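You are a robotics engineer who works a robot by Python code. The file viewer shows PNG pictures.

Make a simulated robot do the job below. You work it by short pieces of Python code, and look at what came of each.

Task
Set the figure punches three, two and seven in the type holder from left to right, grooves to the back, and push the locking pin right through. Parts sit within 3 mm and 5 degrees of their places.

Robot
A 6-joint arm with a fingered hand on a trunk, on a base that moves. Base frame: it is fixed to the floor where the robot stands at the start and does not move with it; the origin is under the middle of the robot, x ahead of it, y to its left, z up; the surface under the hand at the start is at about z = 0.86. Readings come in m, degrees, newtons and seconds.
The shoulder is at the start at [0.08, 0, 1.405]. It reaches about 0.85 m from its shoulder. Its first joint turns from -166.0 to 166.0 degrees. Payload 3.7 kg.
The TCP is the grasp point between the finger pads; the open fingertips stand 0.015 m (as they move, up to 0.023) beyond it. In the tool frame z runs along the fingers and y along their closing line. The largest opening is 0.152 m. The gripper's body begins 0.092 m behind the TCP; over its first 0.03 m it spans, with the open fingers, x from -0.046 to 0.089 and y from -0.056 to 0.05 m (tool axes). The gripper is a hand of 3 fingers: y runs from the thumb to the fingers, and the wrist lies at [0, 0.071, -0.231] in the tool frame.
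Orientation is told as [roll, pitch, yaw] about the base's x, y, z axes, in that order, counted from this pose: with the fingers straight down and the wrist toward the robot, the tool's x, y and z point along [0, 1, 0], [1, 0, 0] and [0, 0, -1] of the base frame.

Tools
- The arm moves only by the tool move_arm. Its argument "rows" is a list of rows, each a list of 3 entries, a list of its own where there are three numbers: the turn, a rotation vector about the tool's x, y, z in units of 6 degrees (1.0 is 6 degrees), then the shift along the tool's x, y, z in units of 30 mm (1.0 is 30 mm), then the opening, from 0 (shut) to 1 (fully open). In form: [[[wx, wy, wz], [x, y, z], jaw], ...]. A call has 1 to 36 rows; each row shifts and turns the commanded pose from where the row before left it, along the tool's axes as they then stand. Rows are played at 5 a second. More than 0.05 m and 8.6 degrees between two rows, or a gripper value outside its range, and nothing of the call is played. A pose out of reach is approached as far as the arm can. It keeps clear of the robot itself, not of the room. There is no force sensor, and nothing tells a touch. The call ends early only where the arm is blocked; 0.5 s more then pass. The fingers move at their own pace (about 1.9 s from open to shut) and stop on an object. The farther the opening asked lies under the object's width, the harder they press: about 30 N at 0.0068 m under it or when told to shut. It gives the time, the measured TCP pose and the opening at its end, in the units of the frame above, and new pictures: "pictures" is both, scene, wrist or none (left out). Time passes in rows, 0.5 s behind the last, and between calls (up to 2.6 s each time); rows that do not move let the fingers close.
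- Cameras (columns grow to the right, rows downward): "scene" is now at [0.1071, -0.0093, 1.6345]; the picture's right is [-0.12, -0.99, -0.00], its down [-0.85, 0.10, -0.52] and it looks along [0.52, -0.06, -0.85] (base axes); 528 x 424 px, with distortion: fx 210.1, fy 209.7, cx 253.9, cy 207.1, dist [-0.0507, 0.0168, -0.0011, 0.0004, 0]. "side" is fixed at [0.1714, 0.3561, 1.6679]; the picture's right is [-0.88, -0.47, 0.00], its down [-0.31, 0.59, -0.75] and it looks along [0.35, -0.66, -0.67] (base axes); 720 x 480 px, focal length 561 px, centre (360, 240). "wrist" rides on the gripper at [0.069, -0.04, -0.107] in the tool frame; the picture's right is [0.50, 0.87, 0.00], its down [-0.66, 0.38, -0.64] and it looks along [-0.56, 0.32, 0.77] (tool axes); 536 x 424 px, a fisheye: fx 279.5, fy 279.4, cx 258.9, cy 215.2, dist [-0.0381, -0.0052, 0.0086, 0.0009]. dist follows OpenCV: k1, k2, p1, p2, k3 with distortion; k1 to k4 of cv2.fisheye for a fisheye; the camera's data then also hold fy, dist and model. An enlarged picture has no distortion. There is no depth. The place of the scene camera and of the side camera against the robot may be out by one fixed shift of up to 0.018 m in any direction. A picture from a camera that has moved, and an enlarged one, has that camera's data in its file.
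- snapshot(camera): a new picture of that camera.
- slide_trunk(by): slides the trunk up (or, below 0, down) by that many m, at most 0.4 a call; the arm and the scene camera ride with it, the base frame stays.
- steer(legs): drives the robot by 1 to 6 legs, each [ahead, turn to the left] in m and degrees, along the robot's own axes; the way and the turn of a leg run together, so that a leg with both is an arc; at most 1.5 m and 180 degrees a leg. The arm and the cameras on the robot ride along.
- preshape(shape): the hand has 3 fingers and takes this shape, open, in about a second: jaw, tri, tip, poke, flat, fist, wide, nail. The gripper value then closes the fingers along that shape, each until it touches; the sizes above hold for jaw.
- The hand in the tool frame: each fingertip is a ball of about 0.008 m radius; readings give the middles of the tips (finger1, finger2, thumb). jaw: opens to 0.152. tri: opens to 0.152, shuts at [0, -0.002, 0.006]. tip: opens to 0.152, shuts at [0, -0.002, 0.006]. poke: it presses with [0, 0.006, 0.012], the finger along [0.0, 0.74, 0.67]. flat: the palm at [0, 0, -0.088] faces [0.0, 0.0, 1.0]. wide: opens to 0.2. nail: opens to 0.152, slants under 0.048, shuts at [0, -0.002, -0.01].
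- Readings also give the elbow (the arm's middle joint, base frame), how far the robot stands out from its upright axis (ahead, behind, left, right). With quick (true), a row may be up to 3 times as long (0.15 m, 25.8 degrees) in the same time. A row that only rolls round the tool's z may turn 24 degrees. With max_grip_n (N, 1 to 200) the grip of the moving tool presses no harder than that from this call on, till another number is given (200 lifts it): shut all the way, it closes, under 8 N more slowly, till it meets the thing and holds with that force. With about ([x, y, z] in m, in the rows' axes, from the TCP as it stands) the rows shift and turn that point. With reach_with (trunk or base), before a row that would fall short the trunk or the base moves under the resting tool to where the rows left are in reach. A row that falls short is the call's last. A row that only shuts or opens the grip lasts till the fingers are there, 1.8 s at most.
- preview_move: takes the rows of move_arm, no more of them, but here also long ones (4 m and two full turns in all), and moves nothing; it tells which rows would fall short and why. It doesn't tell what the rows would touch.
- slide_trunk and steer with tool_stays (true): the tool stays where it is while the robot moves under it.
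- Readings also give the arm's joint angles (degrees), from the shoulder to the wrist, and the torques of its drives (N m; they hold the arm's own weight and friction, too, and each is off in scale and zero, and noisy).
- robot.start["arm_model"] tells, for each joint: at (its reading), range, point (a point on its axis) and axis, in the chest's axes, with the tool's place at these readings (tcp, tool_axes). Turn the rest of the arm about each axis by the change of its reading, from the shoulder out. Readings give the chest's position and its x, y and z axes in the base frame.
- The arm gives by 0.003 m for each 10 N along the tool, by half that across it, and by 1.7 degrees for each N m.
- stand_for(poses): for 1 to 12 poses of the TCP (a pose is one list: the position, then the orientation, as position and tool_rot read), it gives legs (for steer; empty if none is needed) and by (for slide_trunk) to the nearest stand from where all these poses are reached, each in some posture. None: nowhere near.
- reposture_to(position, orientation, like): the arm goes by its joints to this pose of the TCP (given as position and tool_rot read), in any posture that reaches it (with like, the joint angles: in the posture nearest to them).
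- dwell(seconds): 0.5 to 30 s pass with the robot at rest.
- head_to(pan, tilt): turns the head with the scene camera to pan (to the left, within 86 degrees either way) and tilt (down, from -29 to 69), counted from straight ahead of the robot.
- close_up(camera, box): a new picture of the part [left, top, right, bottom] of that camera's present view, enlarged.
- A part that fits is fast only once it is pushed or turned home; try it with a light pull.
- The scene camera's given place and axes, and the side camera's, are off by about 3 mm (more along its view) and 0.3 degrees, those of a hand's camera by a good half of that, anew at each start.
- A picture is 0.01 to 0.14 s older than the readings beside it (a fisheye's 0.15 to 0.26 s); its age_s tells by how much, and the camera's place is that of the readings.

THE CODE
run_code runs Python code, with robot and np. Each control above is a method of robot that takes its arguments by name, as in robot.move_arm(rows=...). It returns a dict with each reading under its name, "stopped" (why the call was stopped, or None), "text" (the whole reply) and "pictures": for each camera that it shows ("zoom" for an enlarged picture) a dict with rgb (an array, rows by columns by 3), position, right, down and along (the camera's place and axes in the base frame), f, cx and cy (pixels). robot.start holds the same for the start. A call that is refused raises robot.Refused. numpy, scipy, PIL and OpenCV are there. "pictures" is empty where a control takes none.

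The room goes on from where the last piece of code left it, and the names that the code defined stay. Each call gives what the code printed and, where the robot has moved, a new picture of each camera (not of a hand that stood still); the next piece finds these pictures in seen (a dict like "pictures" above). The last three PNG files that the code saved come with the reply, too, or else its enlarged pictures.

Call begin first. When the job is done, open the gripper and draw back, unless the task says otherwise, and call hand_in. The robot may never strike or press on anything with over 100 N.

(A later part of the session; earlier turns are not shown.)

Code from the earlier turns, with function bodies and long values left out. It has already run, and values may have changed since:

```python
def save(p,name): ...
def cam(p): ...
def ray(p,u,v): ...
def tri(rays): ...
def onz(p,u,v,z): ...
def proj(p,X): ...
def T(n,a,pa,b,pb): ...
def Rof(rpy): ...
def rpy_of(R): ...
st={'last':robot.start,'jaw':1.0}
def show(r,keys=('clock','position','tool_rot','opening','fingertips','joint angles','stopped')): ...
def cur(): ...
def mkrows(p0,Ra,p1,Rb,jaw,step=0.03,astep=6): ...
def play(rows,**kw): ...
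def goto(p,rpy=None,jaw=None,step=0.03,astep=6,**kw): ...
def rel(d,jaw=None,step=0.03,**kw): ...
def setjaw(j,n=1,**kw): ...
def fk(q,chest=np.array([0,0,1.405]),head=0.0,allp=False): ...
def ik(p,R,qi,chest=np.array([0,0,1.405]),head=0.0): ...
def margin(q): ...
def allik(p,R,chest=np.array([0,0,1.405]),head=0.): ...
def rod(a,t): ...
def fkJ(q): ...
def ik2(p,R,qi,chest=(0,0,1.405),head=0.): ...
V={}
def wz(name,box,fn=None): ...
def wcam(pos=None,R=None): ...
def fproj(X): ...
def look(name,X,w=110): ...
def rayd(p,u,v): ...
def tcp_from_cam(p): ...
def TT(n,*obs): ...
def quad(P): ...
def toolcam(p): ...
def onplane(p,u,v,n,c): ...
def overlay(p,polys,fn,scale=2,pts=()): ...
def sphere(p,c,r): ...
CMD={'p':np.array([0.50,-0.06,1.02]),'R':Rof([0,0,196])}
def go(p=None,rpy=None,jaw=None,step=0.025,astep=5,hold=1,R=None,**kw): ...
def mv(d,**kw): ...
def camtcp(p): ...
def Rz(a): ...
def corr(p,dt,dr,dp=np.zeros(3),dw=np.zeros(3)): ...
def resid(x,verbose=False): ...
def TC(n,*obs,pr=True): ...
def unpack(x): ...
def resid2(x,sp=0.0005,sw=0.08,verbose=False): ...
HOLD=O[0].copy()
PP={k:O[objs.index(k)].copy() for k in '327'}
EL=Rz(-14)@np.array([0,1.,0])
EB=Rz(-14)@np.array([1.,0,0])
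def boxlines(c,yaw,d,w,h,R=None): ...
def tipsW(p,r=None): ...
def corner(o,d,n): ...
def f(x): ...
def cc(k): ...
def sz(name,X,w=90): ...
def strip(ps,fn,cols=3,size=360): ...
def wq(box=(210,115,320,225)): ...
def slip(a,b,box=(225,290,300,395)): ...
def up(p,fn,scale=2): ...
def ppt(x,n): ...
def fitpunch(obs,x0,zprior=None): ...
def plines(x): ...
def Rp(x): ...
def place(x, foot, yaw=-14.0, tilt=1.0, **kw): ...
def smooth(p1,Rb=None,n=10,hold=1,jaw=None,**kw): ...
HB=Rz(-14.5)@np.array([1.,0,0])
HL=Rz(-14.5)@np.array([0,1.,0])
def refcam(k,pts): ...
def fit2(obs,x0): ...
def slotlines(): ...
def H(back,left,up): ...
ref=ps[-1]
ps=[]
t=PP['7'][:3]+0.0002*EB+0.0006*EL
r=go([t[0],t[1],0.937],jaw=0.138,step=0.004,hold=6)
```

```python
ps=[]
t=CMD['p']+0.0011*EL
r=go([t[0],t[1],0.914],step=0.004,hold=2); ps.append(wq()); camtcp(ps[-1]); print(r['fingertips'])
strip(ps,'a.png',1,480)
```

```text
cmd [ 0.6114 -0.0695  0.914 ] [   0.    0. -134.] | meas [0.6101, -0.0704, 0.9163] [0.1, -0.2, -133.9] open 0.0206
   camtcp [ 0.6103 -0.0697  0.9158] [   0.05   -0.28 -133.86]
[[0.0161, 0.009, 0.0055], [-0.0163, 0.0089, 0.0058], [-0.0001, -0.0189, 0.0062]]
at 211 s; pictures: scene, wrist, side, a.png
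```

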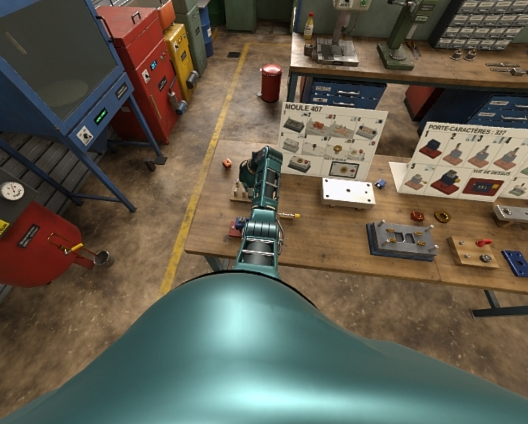

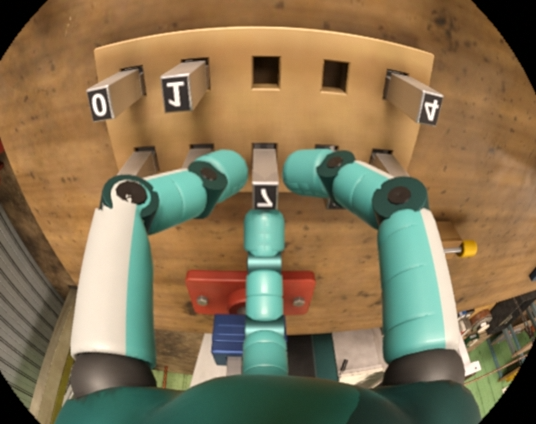

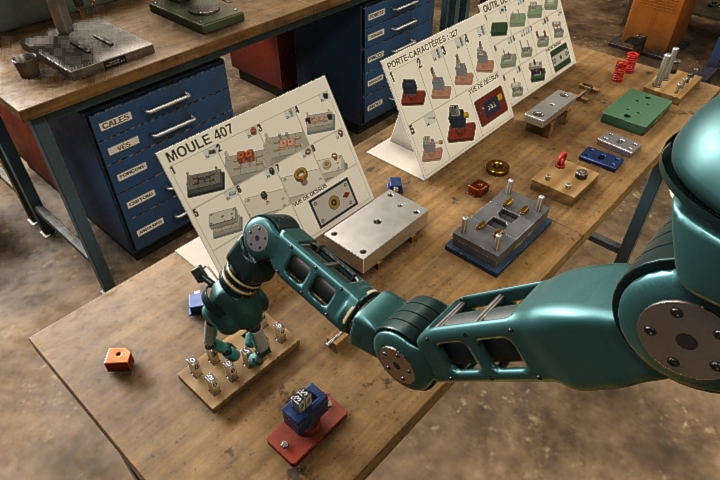

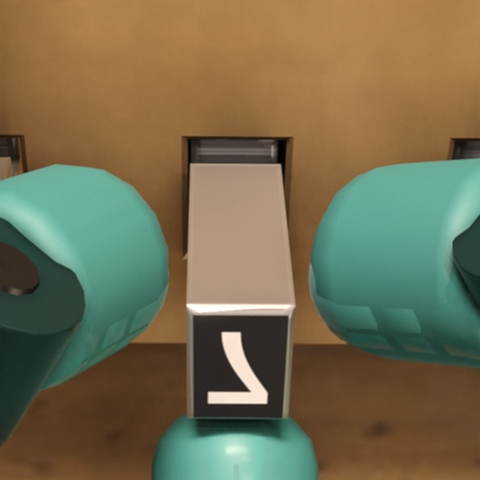

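```python
ps=[]
r=mv(0.0005*EB+[0,0,-0.0010],hold=2); ps.append(wq()); camtcp(ps[-1]); print(r['fingertips'])
r=setjaw(0.085,5); print(r['opening'],r['fingertips']); ps.append(wq()); camtcp(ps[-1])
strip(ps+[ref],'a.png',3,480)
sz('s2',[0.61,-0.071,0.91],80);
```

```text
cmd [ 0.6119 -0.0697  0.913 ] [   0.    0. -134.] | meas [0.6125, -0.0704, 0.9129] [0.1, -0.2, -133.9] open 0.0206
   camtcp [ 0.6108 -0.0704  0.9136] [   0.09   -0.27 -133.93]
[[0.0161, 0.009, 0.0055], [-0.0163, 0.0089, 0.0058], [-0.0001, -0.0189, 0.0062]]
0.0156 [[0.0113, 0.0067, 0.0052], [-0.0104, 0.0058, 0.0039], [0.0003, -0.0124, 0.005]]
   camtcp [ 0.6107 -0.0704  0.9133] [   0.08   -0.28 -133.92]
at 213 s; pictures: scene, wrist, side, a.png, s2.png
```

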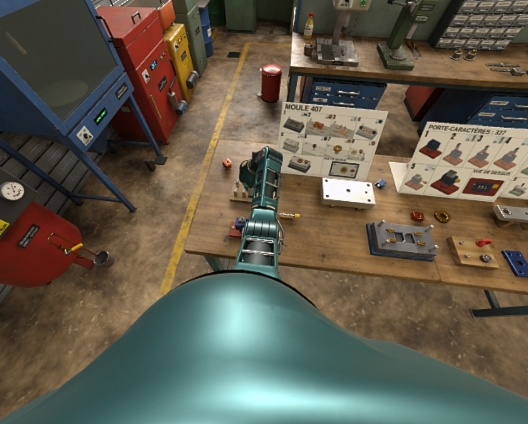

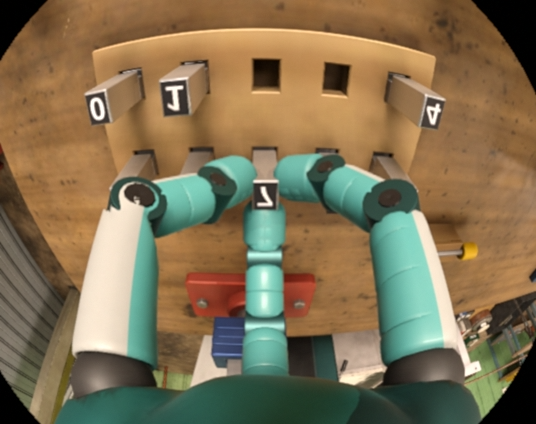

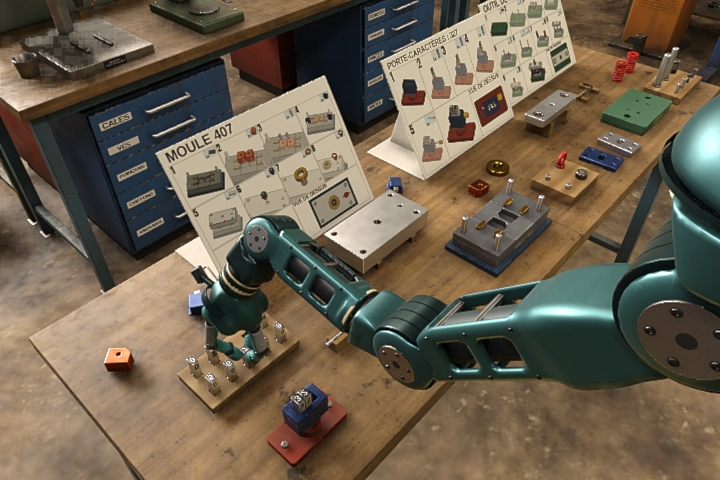

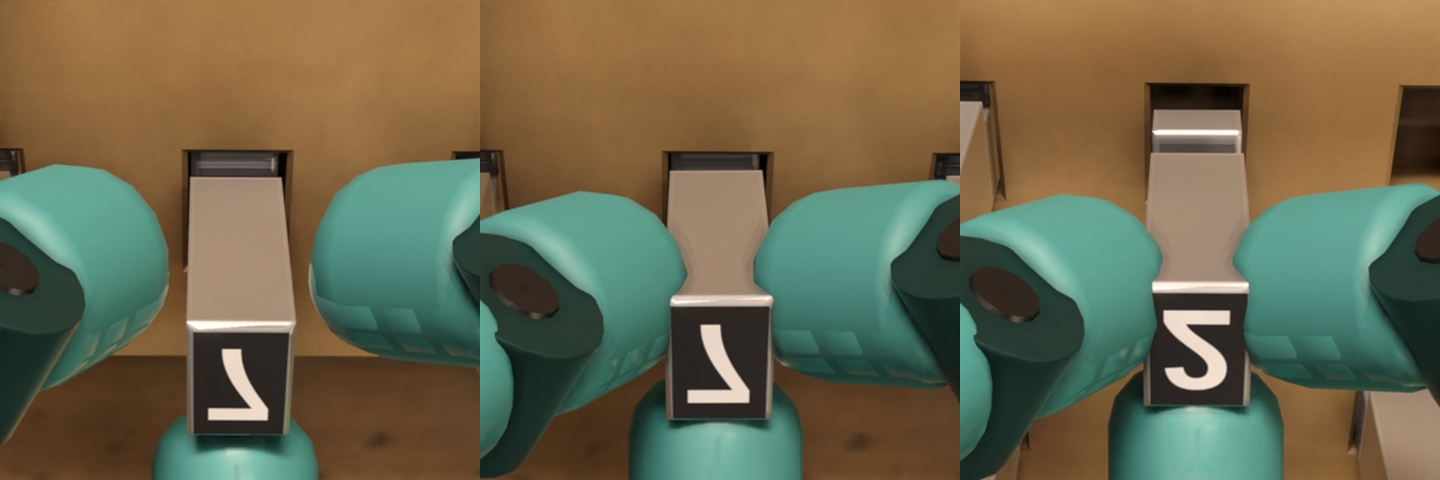

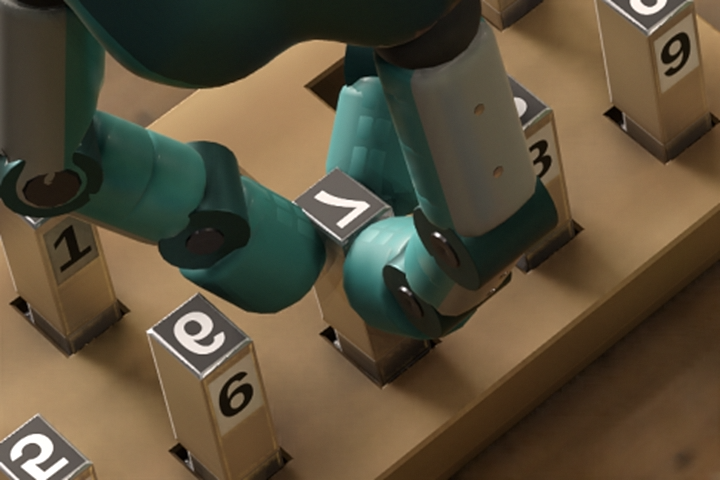

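```python
ref=ps[-1]; ps=[]; TB=(222,340,305,460)
for d in (-0.002*EB+[0,0,0.005],[0,0,0.004],[0,0,0.003],[0,0,0.003]):
    r=mv(d,step=0.0015,hold=1); ps.append(wq()); sl=slip(ref,ps[-1],TB); print(r['fingertips'],sl)
    if np.hypot(*sl[:2])>12 or sl[2]<0.85: break
strip(ps,'a.png',2,480)
sz('s2',[0.61,-0.071,0.91],80);
```

```text
cmd [ 0.6099 -0.0692  0.918 ] [   0.    0. -134.] | meas [0.6114, -0.0699, 0.9184] [0.1, -0.2, -133.9] open 0.0157
[[0.0113, 0.0067, 0.0052], [-0.0104, 0.0058, 0.0039], [0.0003, -0.0124, 0.005]] (1, 1, 0.99)
cmd [ 0.6099 -0.0692  0.922 ] [   0.    0. -134.] | meas [0.6103, -0.0702, 0.9214] [0.1, -0.2, -133.9] open 0.0156
[[0.0113, 0.0067, 0.0052], [-0.0104, 0.0058, 0.0039], [0.0003, -0.0124, 0.005]] (1, 1, 0.98)
cmd [ 0.6099 -0.0692  0.925 ] [   0.    0. -134.] | meas [0.6109, -0.069, 0.9259] [0.1, -0.2, -133.9] open 0.0145
[[0.0113, 0.0067, 0.0052], [-0.0097, 0.0065, 0.004], [0.0003, -0.0124, 0.005]] (0, 0, 0.98)
cmd [ 0.6099 -0.0692  0.928 ] [   0.    0. -134.] | meas [0.6099, -0.0694, 0.9302] [0.1, -0.2, -133.9] open 0.0162
[[0.0113, 0.0067, 0.0052], [-0.0105, 0.006, 0.0038], [0.0003, -0.0124, 0.005]] (2, 1, 0.97)
at 218 s; pictures: scene, wrist, side, a.png, s2.png
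```

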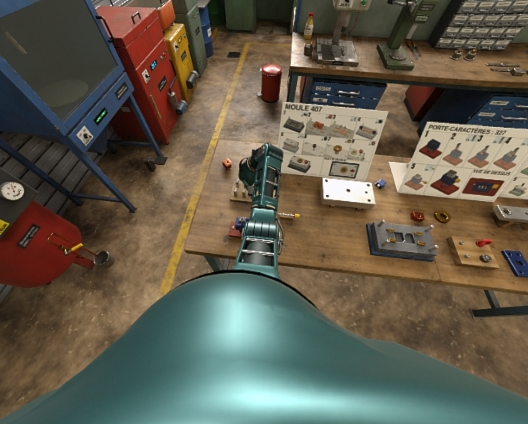

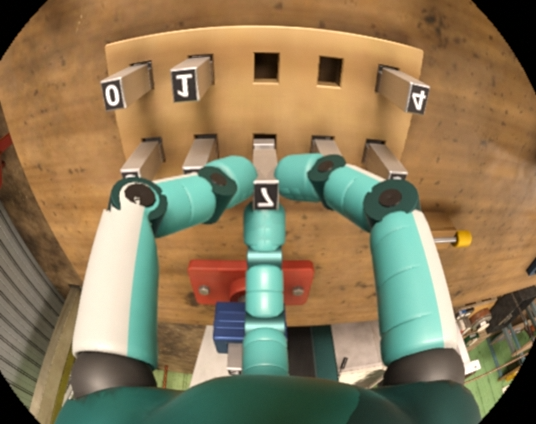

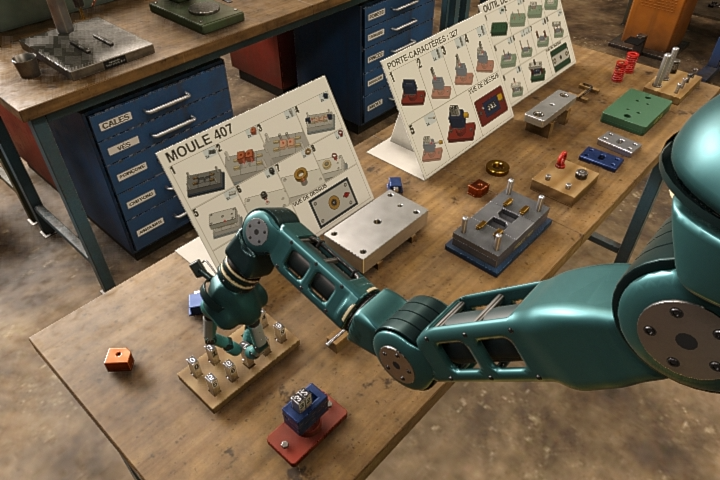

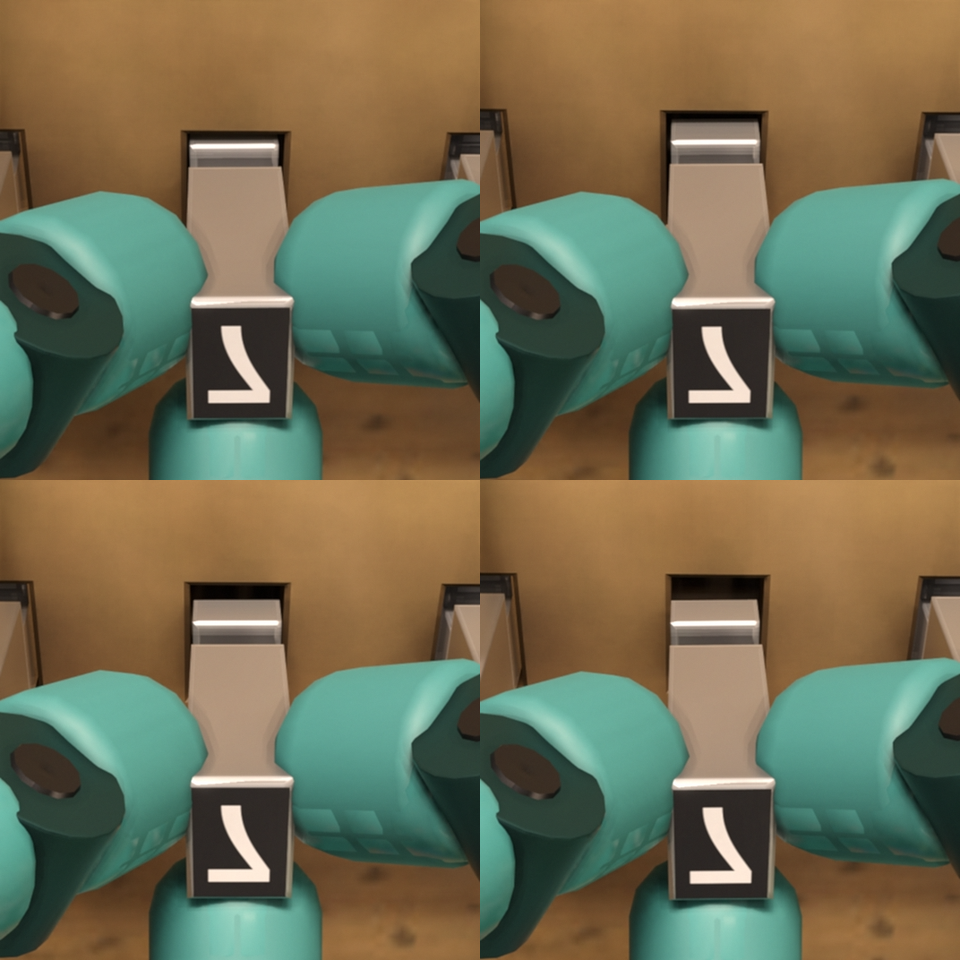

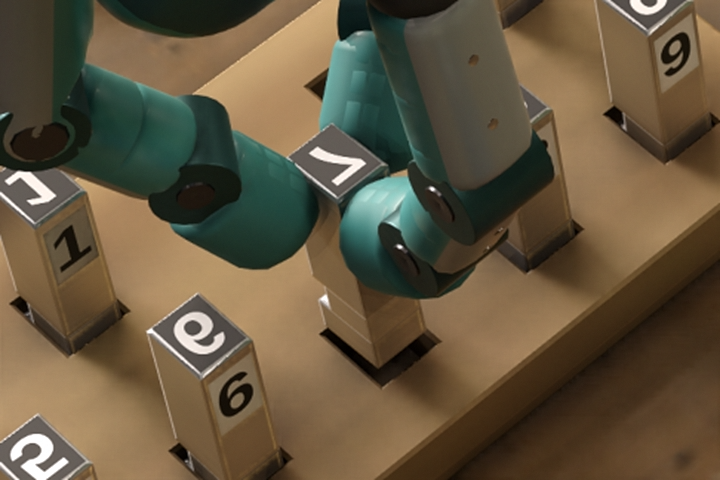

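```python
ref=ps[-1]
r=robot.dwell(seconds=2); st['last']=r; p=wq(); sl=slip(ref,p,TB); print(sl,slip(ref,p,(225,140,305,195)),r['fingertips'])
tgt=H(-0.5,-23,0); tgt[2]=0.998
print(ik2(tgt,CMD['R'],st['last']['joint angles'],st['last']['chest position']))
if np.hypot(*sl[:2])<5:
    smooth([CMD['p'][0],CMD['p'][1],0.998],n=9,hold=0); p=wq(); sl=slip(ref,p,TB); print(sl)
    if np.hypot(*sl[:2])<9:
        smooth(tgt,n=14,hold=0); mv(0.005*HL+[0,0,-0.008],step=0.003,hold=2); print(slip(ref,wq(),TB))
        p=wz('k9',[200,90,330,220]); camtcp(p)
        sz('s3',HOLD[:3]+[0,0,0.02],80)
```

```text
(-1, 0, 1.0) (-6, -3, 0.99) [[0.0113, 0.0067, 0.0052], [-0.0102, 0.0059, 0.0054], [0.0003, -0.0124, 0.005]]
(array([  16.426 ,   16.4217,    0.    ,  118.5841,   37.154 , -109.348 ,
        138.3855]), np.float64(0.00019222296216711338))
cmd [ 0.6099 -0.0692  0.998 ] [   0.    0. -134.] | meas [0.6098, -0.0701, 0.9993] [0.2, -0.2, -133.9] open 0.0154 [[0.0113, 0.0067, 0.0052], [-0.0102, 0.0059, 0.0054], [0.0003, -0.0124, 0.005]]
(-1, -2, 0.99)
cmd [ 0.4552 -0.0446  0.998 ] [   0.    0. -134.] | meas [0.4548, -0.0445, 0.9984] [0.1, -0.2, -133.9] open 0.0143 [[0.0113, 0.0067, 0.0052], [-0.0102, 0.0059, 0.0054], [0.0003, -0.0124, 0.005]]
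cmd [ 0.4564 -0.0398  0.99  ] [   0.    0. -134.] | meas [0.4565, -0.039, 0.9905] [0.1, -0.2, -133.9] open 0.0159
(0, -4, 1.0)
   camtcp [ 0.456  -0.0408  0.9901] [   0.01   -0.18 -133.88]
at 228 s; pictures: scene, wrist, side, k9.png, s3.png
```

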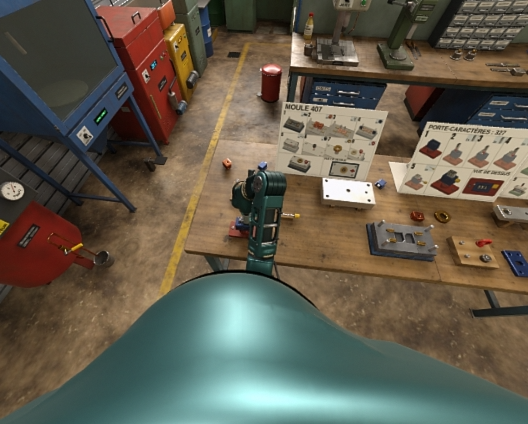

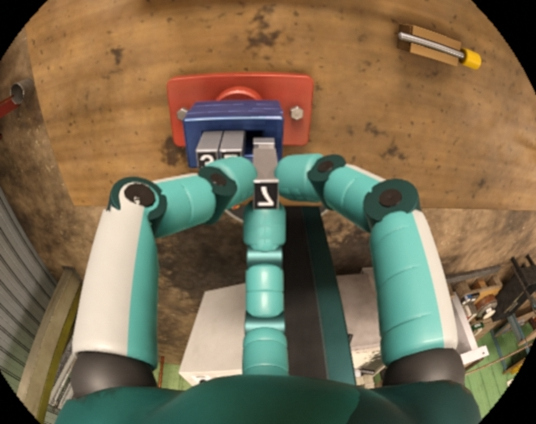

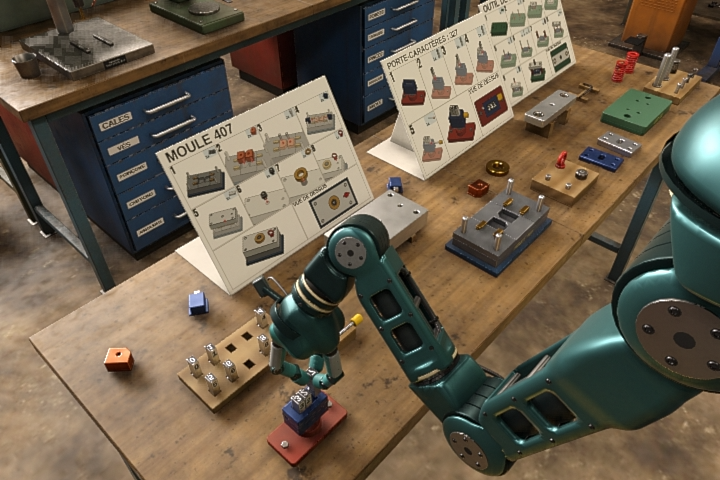

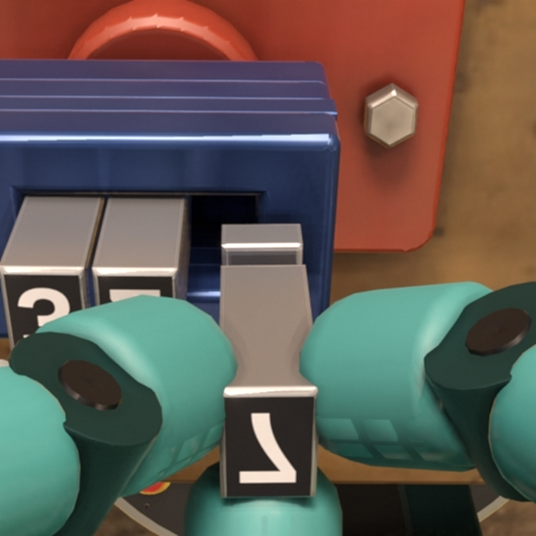

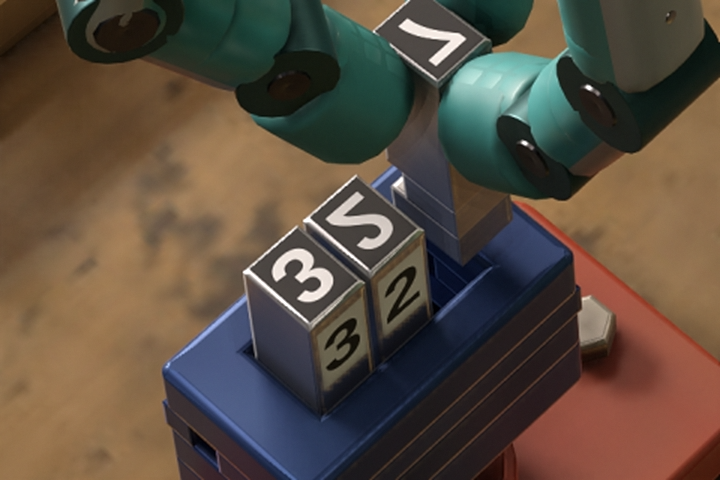

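```python
cw=refcam('k9',dict(BL=(10,186),BR=(266,191)))
cs=refcam('s3',dict(BL=(237,352),FL=(322,421),FR=(501,265)))
x,b=fit2([(cw,'bBL',(221,224)),(cw,'bBR',(302,224)),(cw,'tFL',(220,498)),(cw,'tFR',(316,497)),(cs,'bFL',(464,266)),(cs,'bFR',(513,220)),(cs,'bBL',(393,206)),(cs,'tBL',(373,31)),(cs,'tFR',(492,42)),(cs,'tFL',(438,87))],np.r_[H(0,-18,57),-14,0,0])
def place2(x,foot,ang,**kw):
    b=(ppt(x,'bBL')+ppt(x,'bFR'))/2; x2=x.copy(); x2[3:6]=ang; dR=Rp(x2)@Rp(x).T
    return go(np.array(foot)+dR@(CMD['p']-b),R=dR@CMD['R'],**kw)
r=place2(x,H(0,-13.8,2.2),[-14.4,0,0.8],step=0.003,astep=1,hold=2); print(r['fingertips'])
p=wz('k10',[200,90,330,220]); camtcp(p)
sz('s3',HOLD[:3]+[0,0,0.02],80);
```

```text
k9 cam shift mm [-0.69  0.31  0.14] res [ 0.4  1.8 -0.4 -1.4]
s3 cam shift mm [-0.09 -0.12 -0.37] res [ 4.4 -0.7  0.1  1.2 -4.5 -0.3]
yaw -14.9 tiltback 1.8 tiltright 0.3 L 0.0493 | foot back -0.9 left -19.5 up 6.8 | top 0.7 -19.7 56.1 res [ 1.8 -0.8 -2.3  0.2 -0.9 -1.6 -3.4  0.3 -2.7 -2.5 -0.6 -1.3  3.3  3.5
  0.5  0.2  2.  -1.7  2.8 -1.5 -1. ]
cmd [ 0.4571 -0.0345  0.9854] [   1.4    1.3 -133.5] | meas [0.4579, -0.035, 0.9853] [1.4, 1.3, -133.4] open 0.0156
[[0.0113, 0.0067, 0.0052], [-0.0098, 0.0063, 0.0051], [0.0003, -0.0124, 0.005]]
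   camtcp [ 0.4572 -0.0355  0.987 ] [   1.31    1.36 -133.41]
at 229 s; pictures: scene, wrist, side, k10.png, s3.png
```

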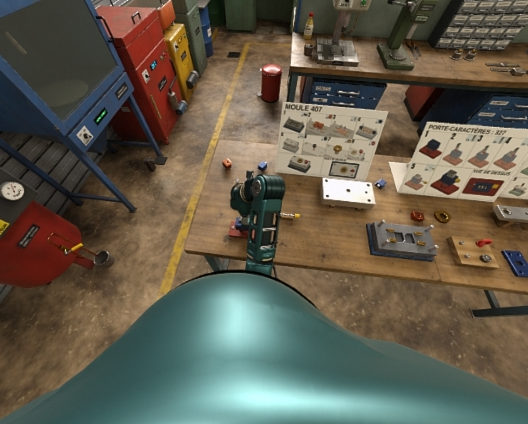

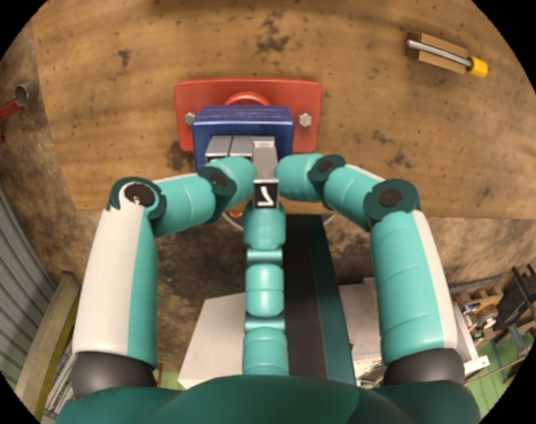

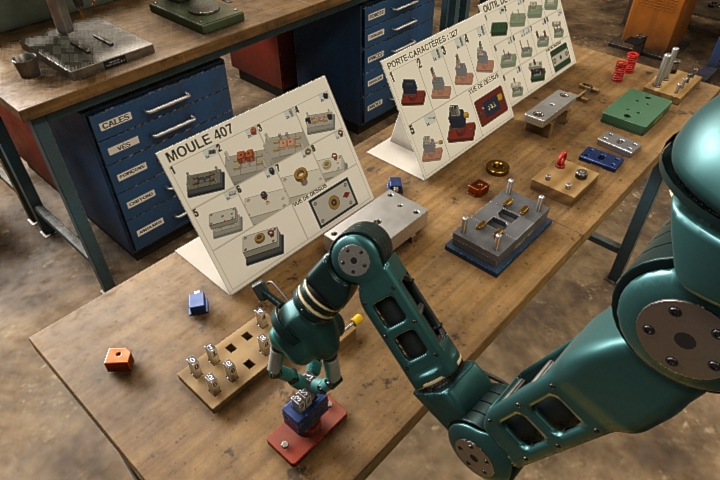

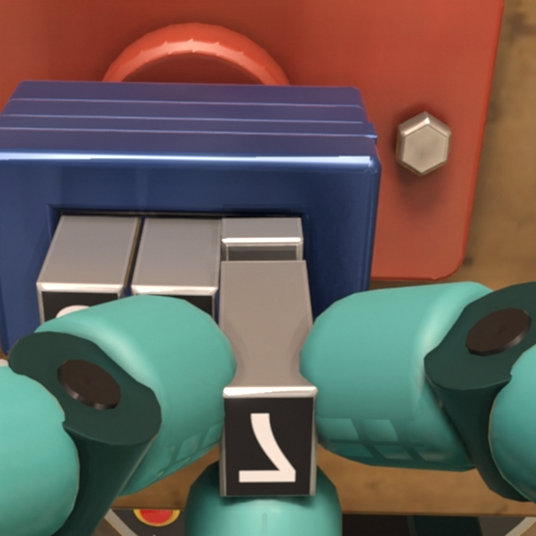

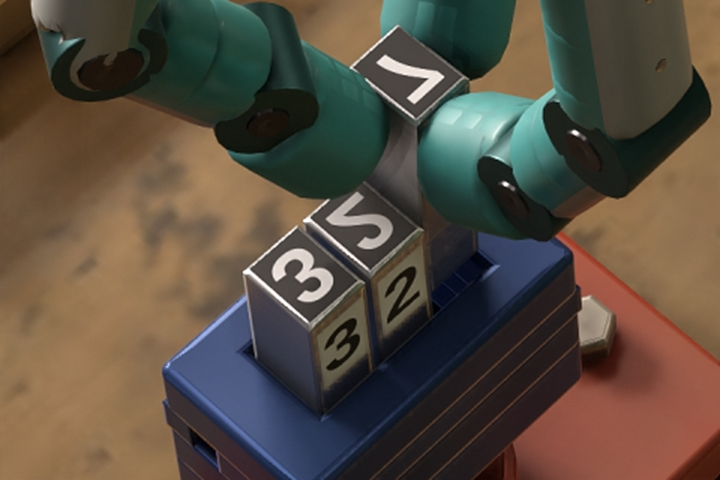

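```python
cw=refcam('k10',dict(BL=(49,205),BR=(308,208)))
x,b=fit2([(cw,'bBL',(221,218)),(cw,'bBR',(302,218)),(cw,'tFL',(220,497)),(cw,'tFR',(316,496)),(cs,'bFR',(478,252)),(cs,'tBL',(350,67)),(cs,'tBR',(397,25)),(cs,'tFR',(470,81)),(cs,'tFL',(417,126))],x)
d=b-HOLD[:3]
r=mv(-(d@HB)*HB*0.9+0.0022*HL+[0,0,-0.0008],step=0.001,hold=2); print(r['fingertips'])
p=wz('k11',[200,90,330,220]); camtcp(p)
sz('s3',HOLD[:3]+[0,0,0.02],80);
```

```text
k10 cam shift mm [-0.31  0.57 -0.26] res [ 0.9 -1.  -1.2  1.1]
yaw -13.1 tiltback -0.9 tiltright 0.6 L 0.0502 | foot back 1.2 left -13.2 up 2.0 | top 0.4 -13.8 52.2 res [ 1.3 -0.  -3.  -0.6 -0.9 -1.2 -3.7 -0.8  1.1 -1.  -0.8  2.2  4.  -1.5
  0.7 -2.9  1.9 -1.2  0.2]
cmd [ 0.4566 -0.0321  0.9846] [   1.4    1.3 -133.5] | meas [0.4573, -0.0325, 0.9861] [1.4, 1.3, -133.4] open 0.0146
[[0.0113, 0.0067, 0.0052], [-0.0098, 0.0063, 0.0051], [0.0003, -0.0124, 0.005]]
   camtcp [ 0.4558 -0.0334  0.9865] [   1.34    1.18 -133.36]
at 231 s; pictures: scene, wrist, side, k11.png, s3.png
```

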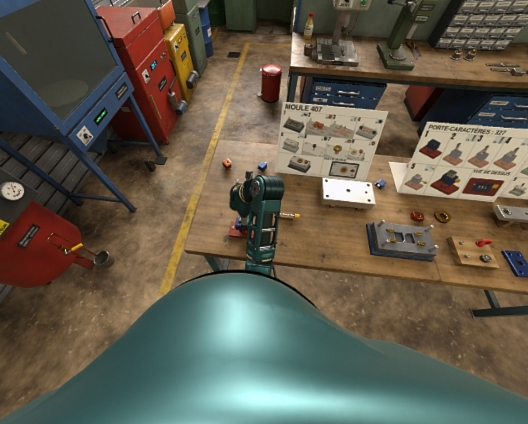

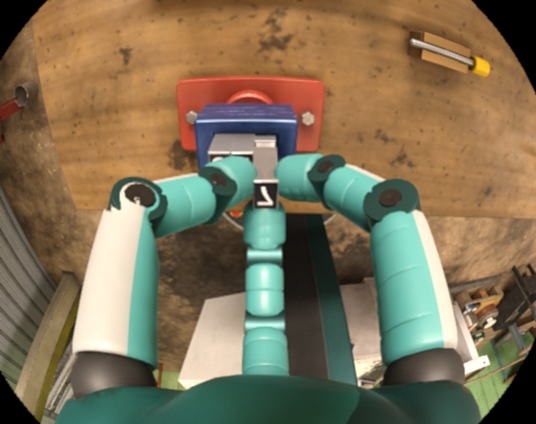

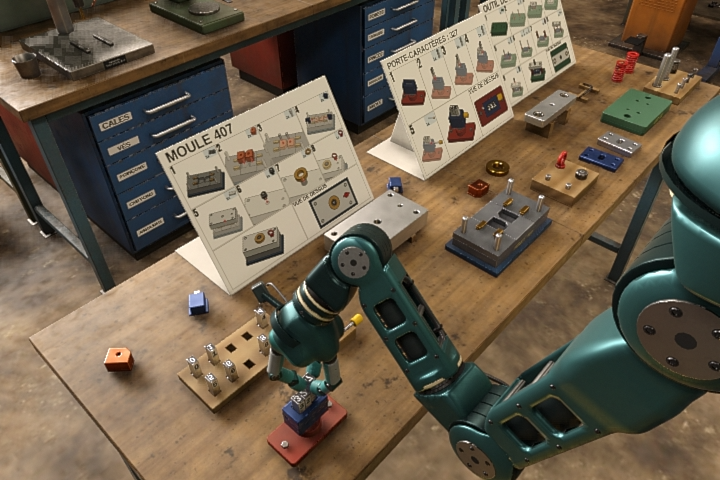

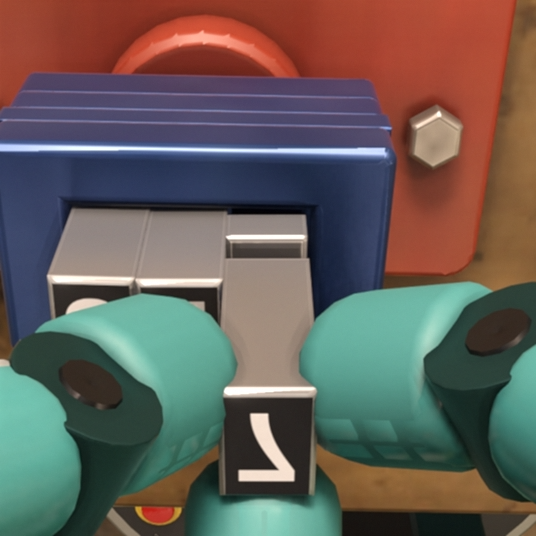

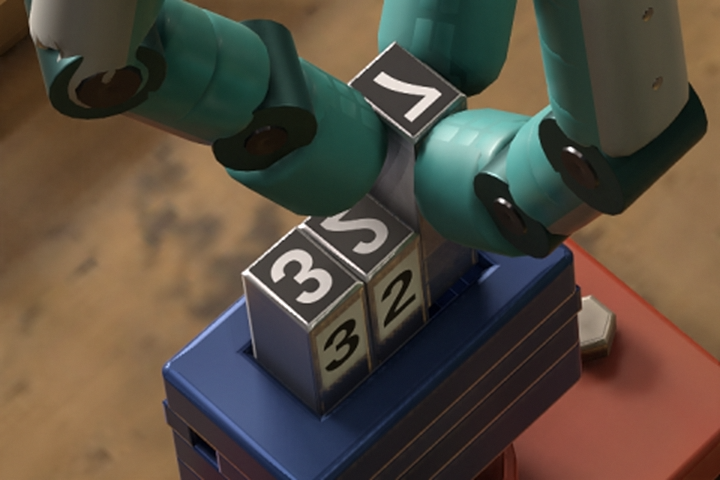

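```python
ps=[]
for d in (-0.0005*HB+[0,0,-0.004],[0,0,-0.003],[0,0,-0.003]):
    r=mv(d,step=0.001,hold=1); p=wq((200,90,330,220)); ps.append(p); a,_=camtcp(p); sl=slip(V['k11'],p,(232,405,305,490)); print(r['fingertips'],sl,r['joint torques'])
    if a[2]-CMD['p'][2]>0.003 or abs(sl[1])>5: break
strip(ps,'a.png',3,480)
sz('s3',HOLD[:3]+[0,0,0.02],80);
```

```text
cmd [ 0.4561 -0.032   0.9806] [   1.4    1.3 -133.5] | meas [0.4563, -0.0324, 0.9809] [1.4, 1.3, -133.4] open 0.0143
   camtcp [ 0.455  -0.0321  0.9815] [   1.45    1.25 -133.36]
[[0.0113, 0.0067, 0.0052], [-0.0103, 0.0057, 0.0048], [0.0003, -0.0124, 0.005]] (0, -2, 1.0) [-0.07, 13.24, -0.06, 4.01, 0.78, 0.66, -0.12]
cmd [ 0.4561 -0.032   0.9776] [   1.4    1.3 -133.5] | meas [0.4568, -0.0321, 0.9789] [1.6, 1.3, -133.4] open 0.0158
   camtcp [ 0.4567 -0.0318  0.9783] [   1.44    1.25 -133.46]
[[0.0113, 0.0067, 0.0052], [-0.0103, 0.0058, 0.0042], [0.0003, -0.0124, 0.005]] (2, 0, 0.99) [-0.05, 12.94, -0.13, 3.83, 0.76, 0.59, -0.11]
cmd [ 0.4561 -0.032   0.9746] [   1.4    1.3 -133.5] | meas [0.4554, -0.0319, 0.9766] [1.6, 1.3, -133.4] open 0.0149
   camtcp [ 0.4548 -0.0311  0.9753] [   1.36    1.22 -133.44]
[[0.0113, 0.0067, 0.0052], [-0.0102, 0.006, 0.005], [0.0003, -0.0124, 0.005]] (1, -2, 1.0) [0.11, 13.09, -0.31, 3.45, 0.67, 0.61, -0.09]
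at 235 s; pictures: scene, wrist, side, a.png, s3.png
```

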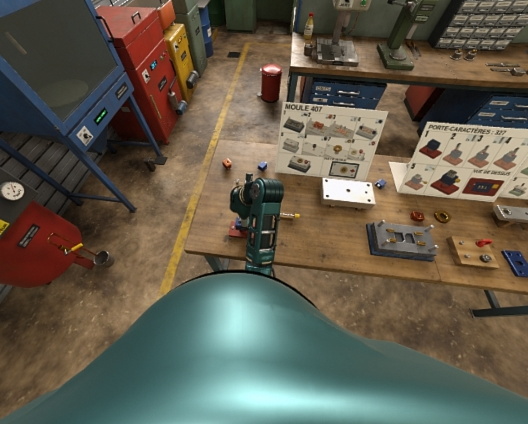

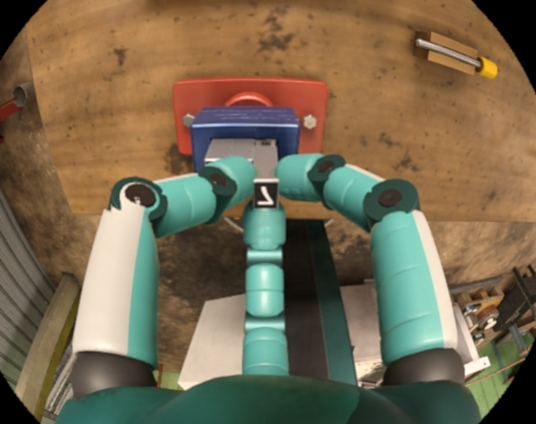

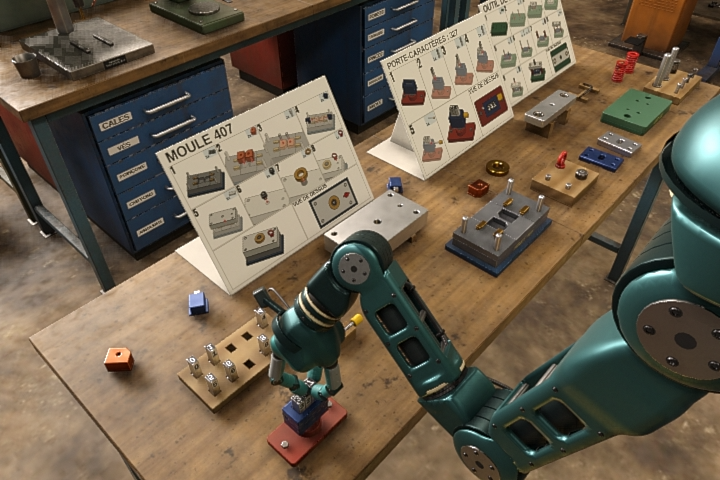

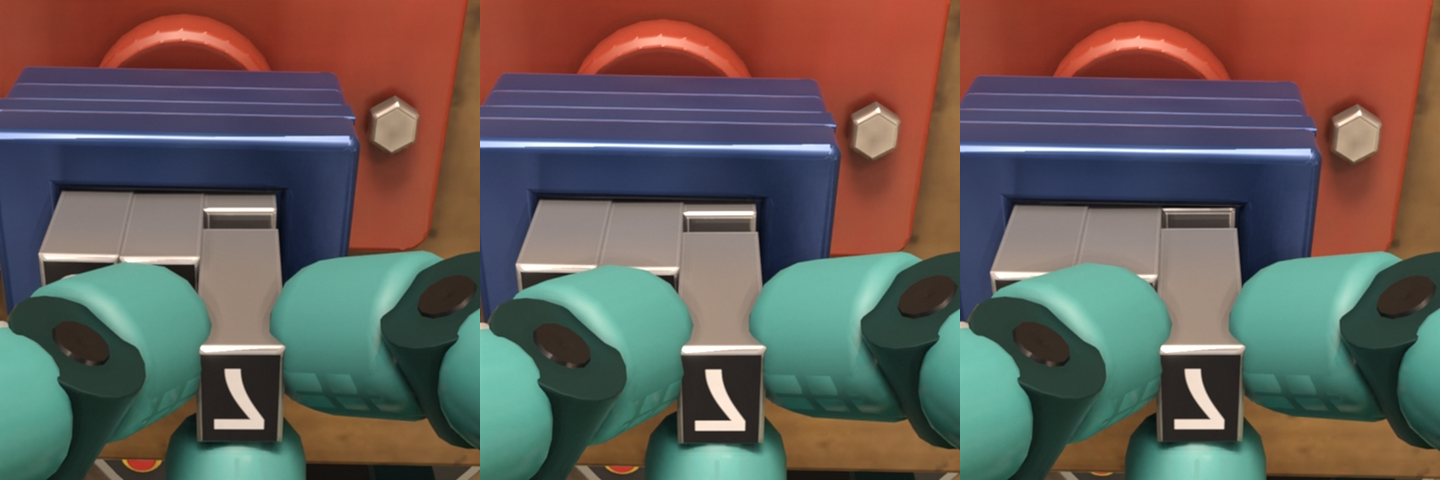

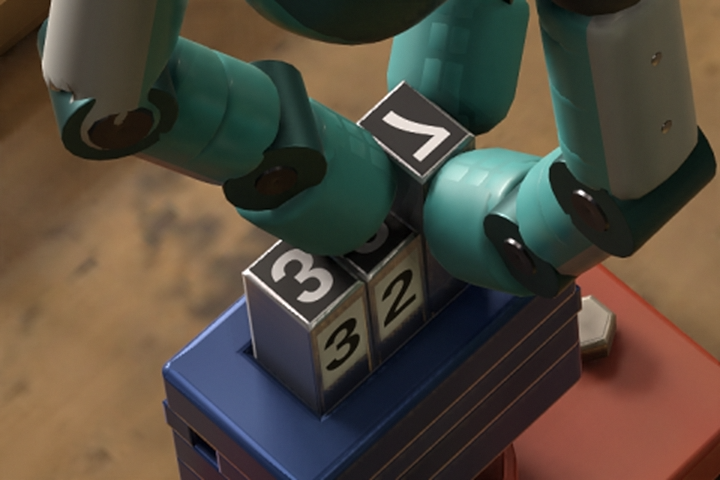

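```python
ps=[]
r=mv([0,0,-0.001],step=0.001,hold=1)
r=setjaw(0.17,5); print(r['opening'],r['fingertips']); ps.append(wq((200,90,330,220)))
r=mv([0,0,0.008],step=0.002,hold=2); print(r['fingertips']); ps.append(wq((200,90,330,220)))
strip(ps,'a.png',2,536)
sz('s3',HOLD[:3]+[0,0,0.02],80);
```

```text
cmd [ 0.4561 -0.032   0.9736] [   1.4    1.3 -133.5] | meas [0.4555, -0.0313, 0.9741] [1.4, 1.3, -133.4] open 0.0148
0.0251 [[0.0168, 0.0085, 0.0044], [-0.0151, 0.0084, 0.0051], [-0.0001, -0.0187, 0.0055]]
cmd [ 0.4561 -0.032   0.9816] [   1.4    1.3 -133.5] | meas [0.4568, -0.0319, 0.9817] [1.4, 1.3, -133.4] open 0.0262
[[0.0184, 0.0095, 0.0061], [-0.0186, 0.0099, 0.0064], [-0.0004, -0.0213, 0.0057]]
at 239 s; pictures: scene, wrist, side, a.png, s3.png
```

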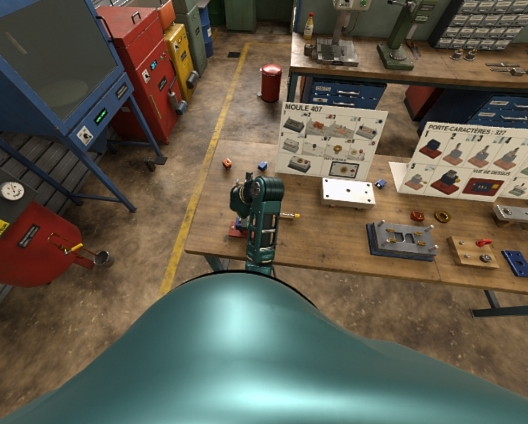

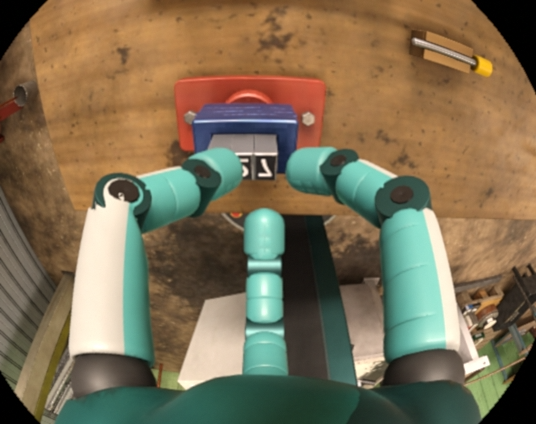

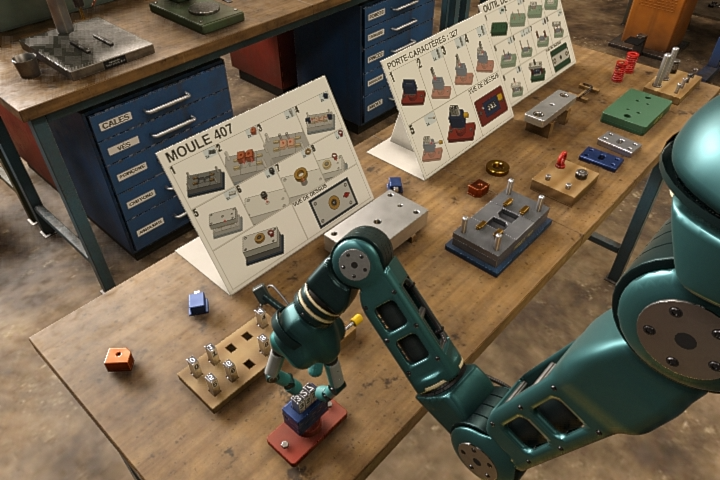

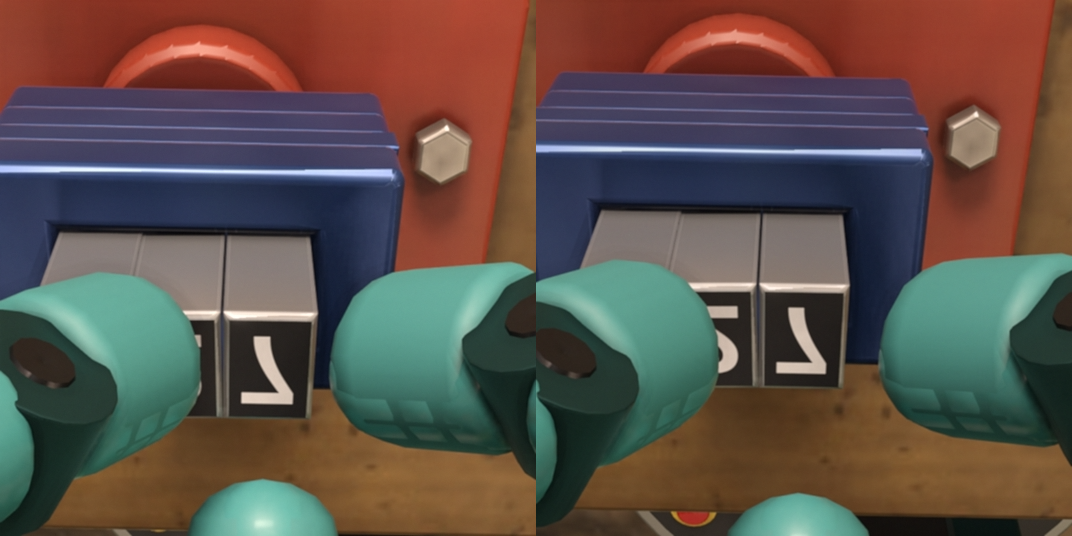

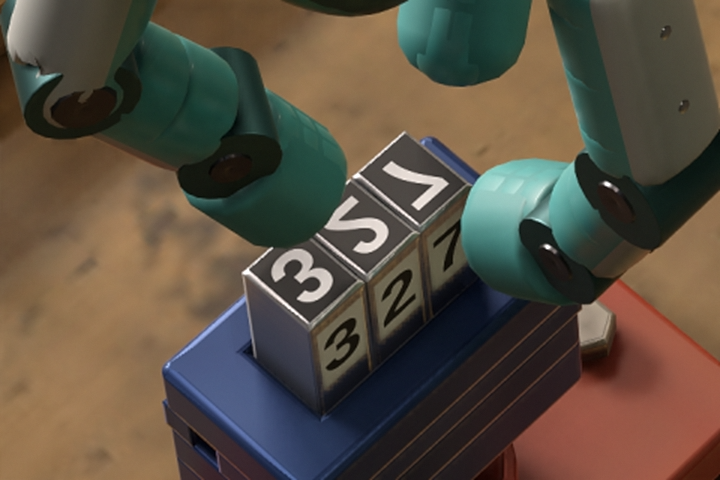

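```python
r=mv([0,0,0.012],step=0.006,hold=0)
t=H(-20,-90,0); smooth([t[0],t[1],0.99],Rof([0,0,196]),n=10,hold=0,jaw=0.5)
t=H(-35,-100,0); smooth([t[0],t[1],0.935],n=7,hold=3)
HO=H(7,-31,-14)
camtcp(look('m1',HO,110))
t=H(10,-85,0); smooth([t[0],t[1],0.935],n=6,hold=3)
camtcp(look('m2',HO,110))
sz('s4',HOLD[:3],80);
```

```text
cmd [ 0.4561 -0.032   0.9936] [   1.4    1.3 -133.5] | meas [0.4552, -0.0329, 0.9943] [1.5, 1.4, -133.3] open 0.0263
cmd [ 0.4195 -0.1046  0.99  ] [   0.    0. -164.] | meas [0.4187, -0.1045, 0.9897] [0.1, 0.1, -164.1] open 0.0761 [[0.04, 0.0227, 0.0064], [-0.04, 0.0228, 0.006], [-0.0002, -0.0469, 0.0057]]
cmd [ 0.4025 -0.1105  0.935 ] [   0.    0. -164.] | meas [0.4021, -0.1108, 0.936] [0.1, 0.1, -164.0] open 0.0761 [[0.04, 0.0227, 0.0064], [-0.04, 0.0228, 0.006], [-0.0002, -0.0469, 0.0057]]
   camtcp [ 0.4021 -0.1115  0.9365] [   0.21    0.08 -164.03]
cmd [ 0.4498 -0.1073  0.935 ] [   0.    0. -164.] | meas [0.4497, -0.1061, 0.9352] [0.1, 0.1, -164.0] open 0.0761 [[0.04, 0.0227, 0.0064], [-0.04, 0.0228, 0.006], [-0.0002, -0.0469, 0.0057]]
   camtcp [ 0.4495 -0.1053  0.9351] [   0.22    0.04 -163.95]
at 246 s; pictures: scene, wrist, side, m1.png, m2.png, s4.png
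```

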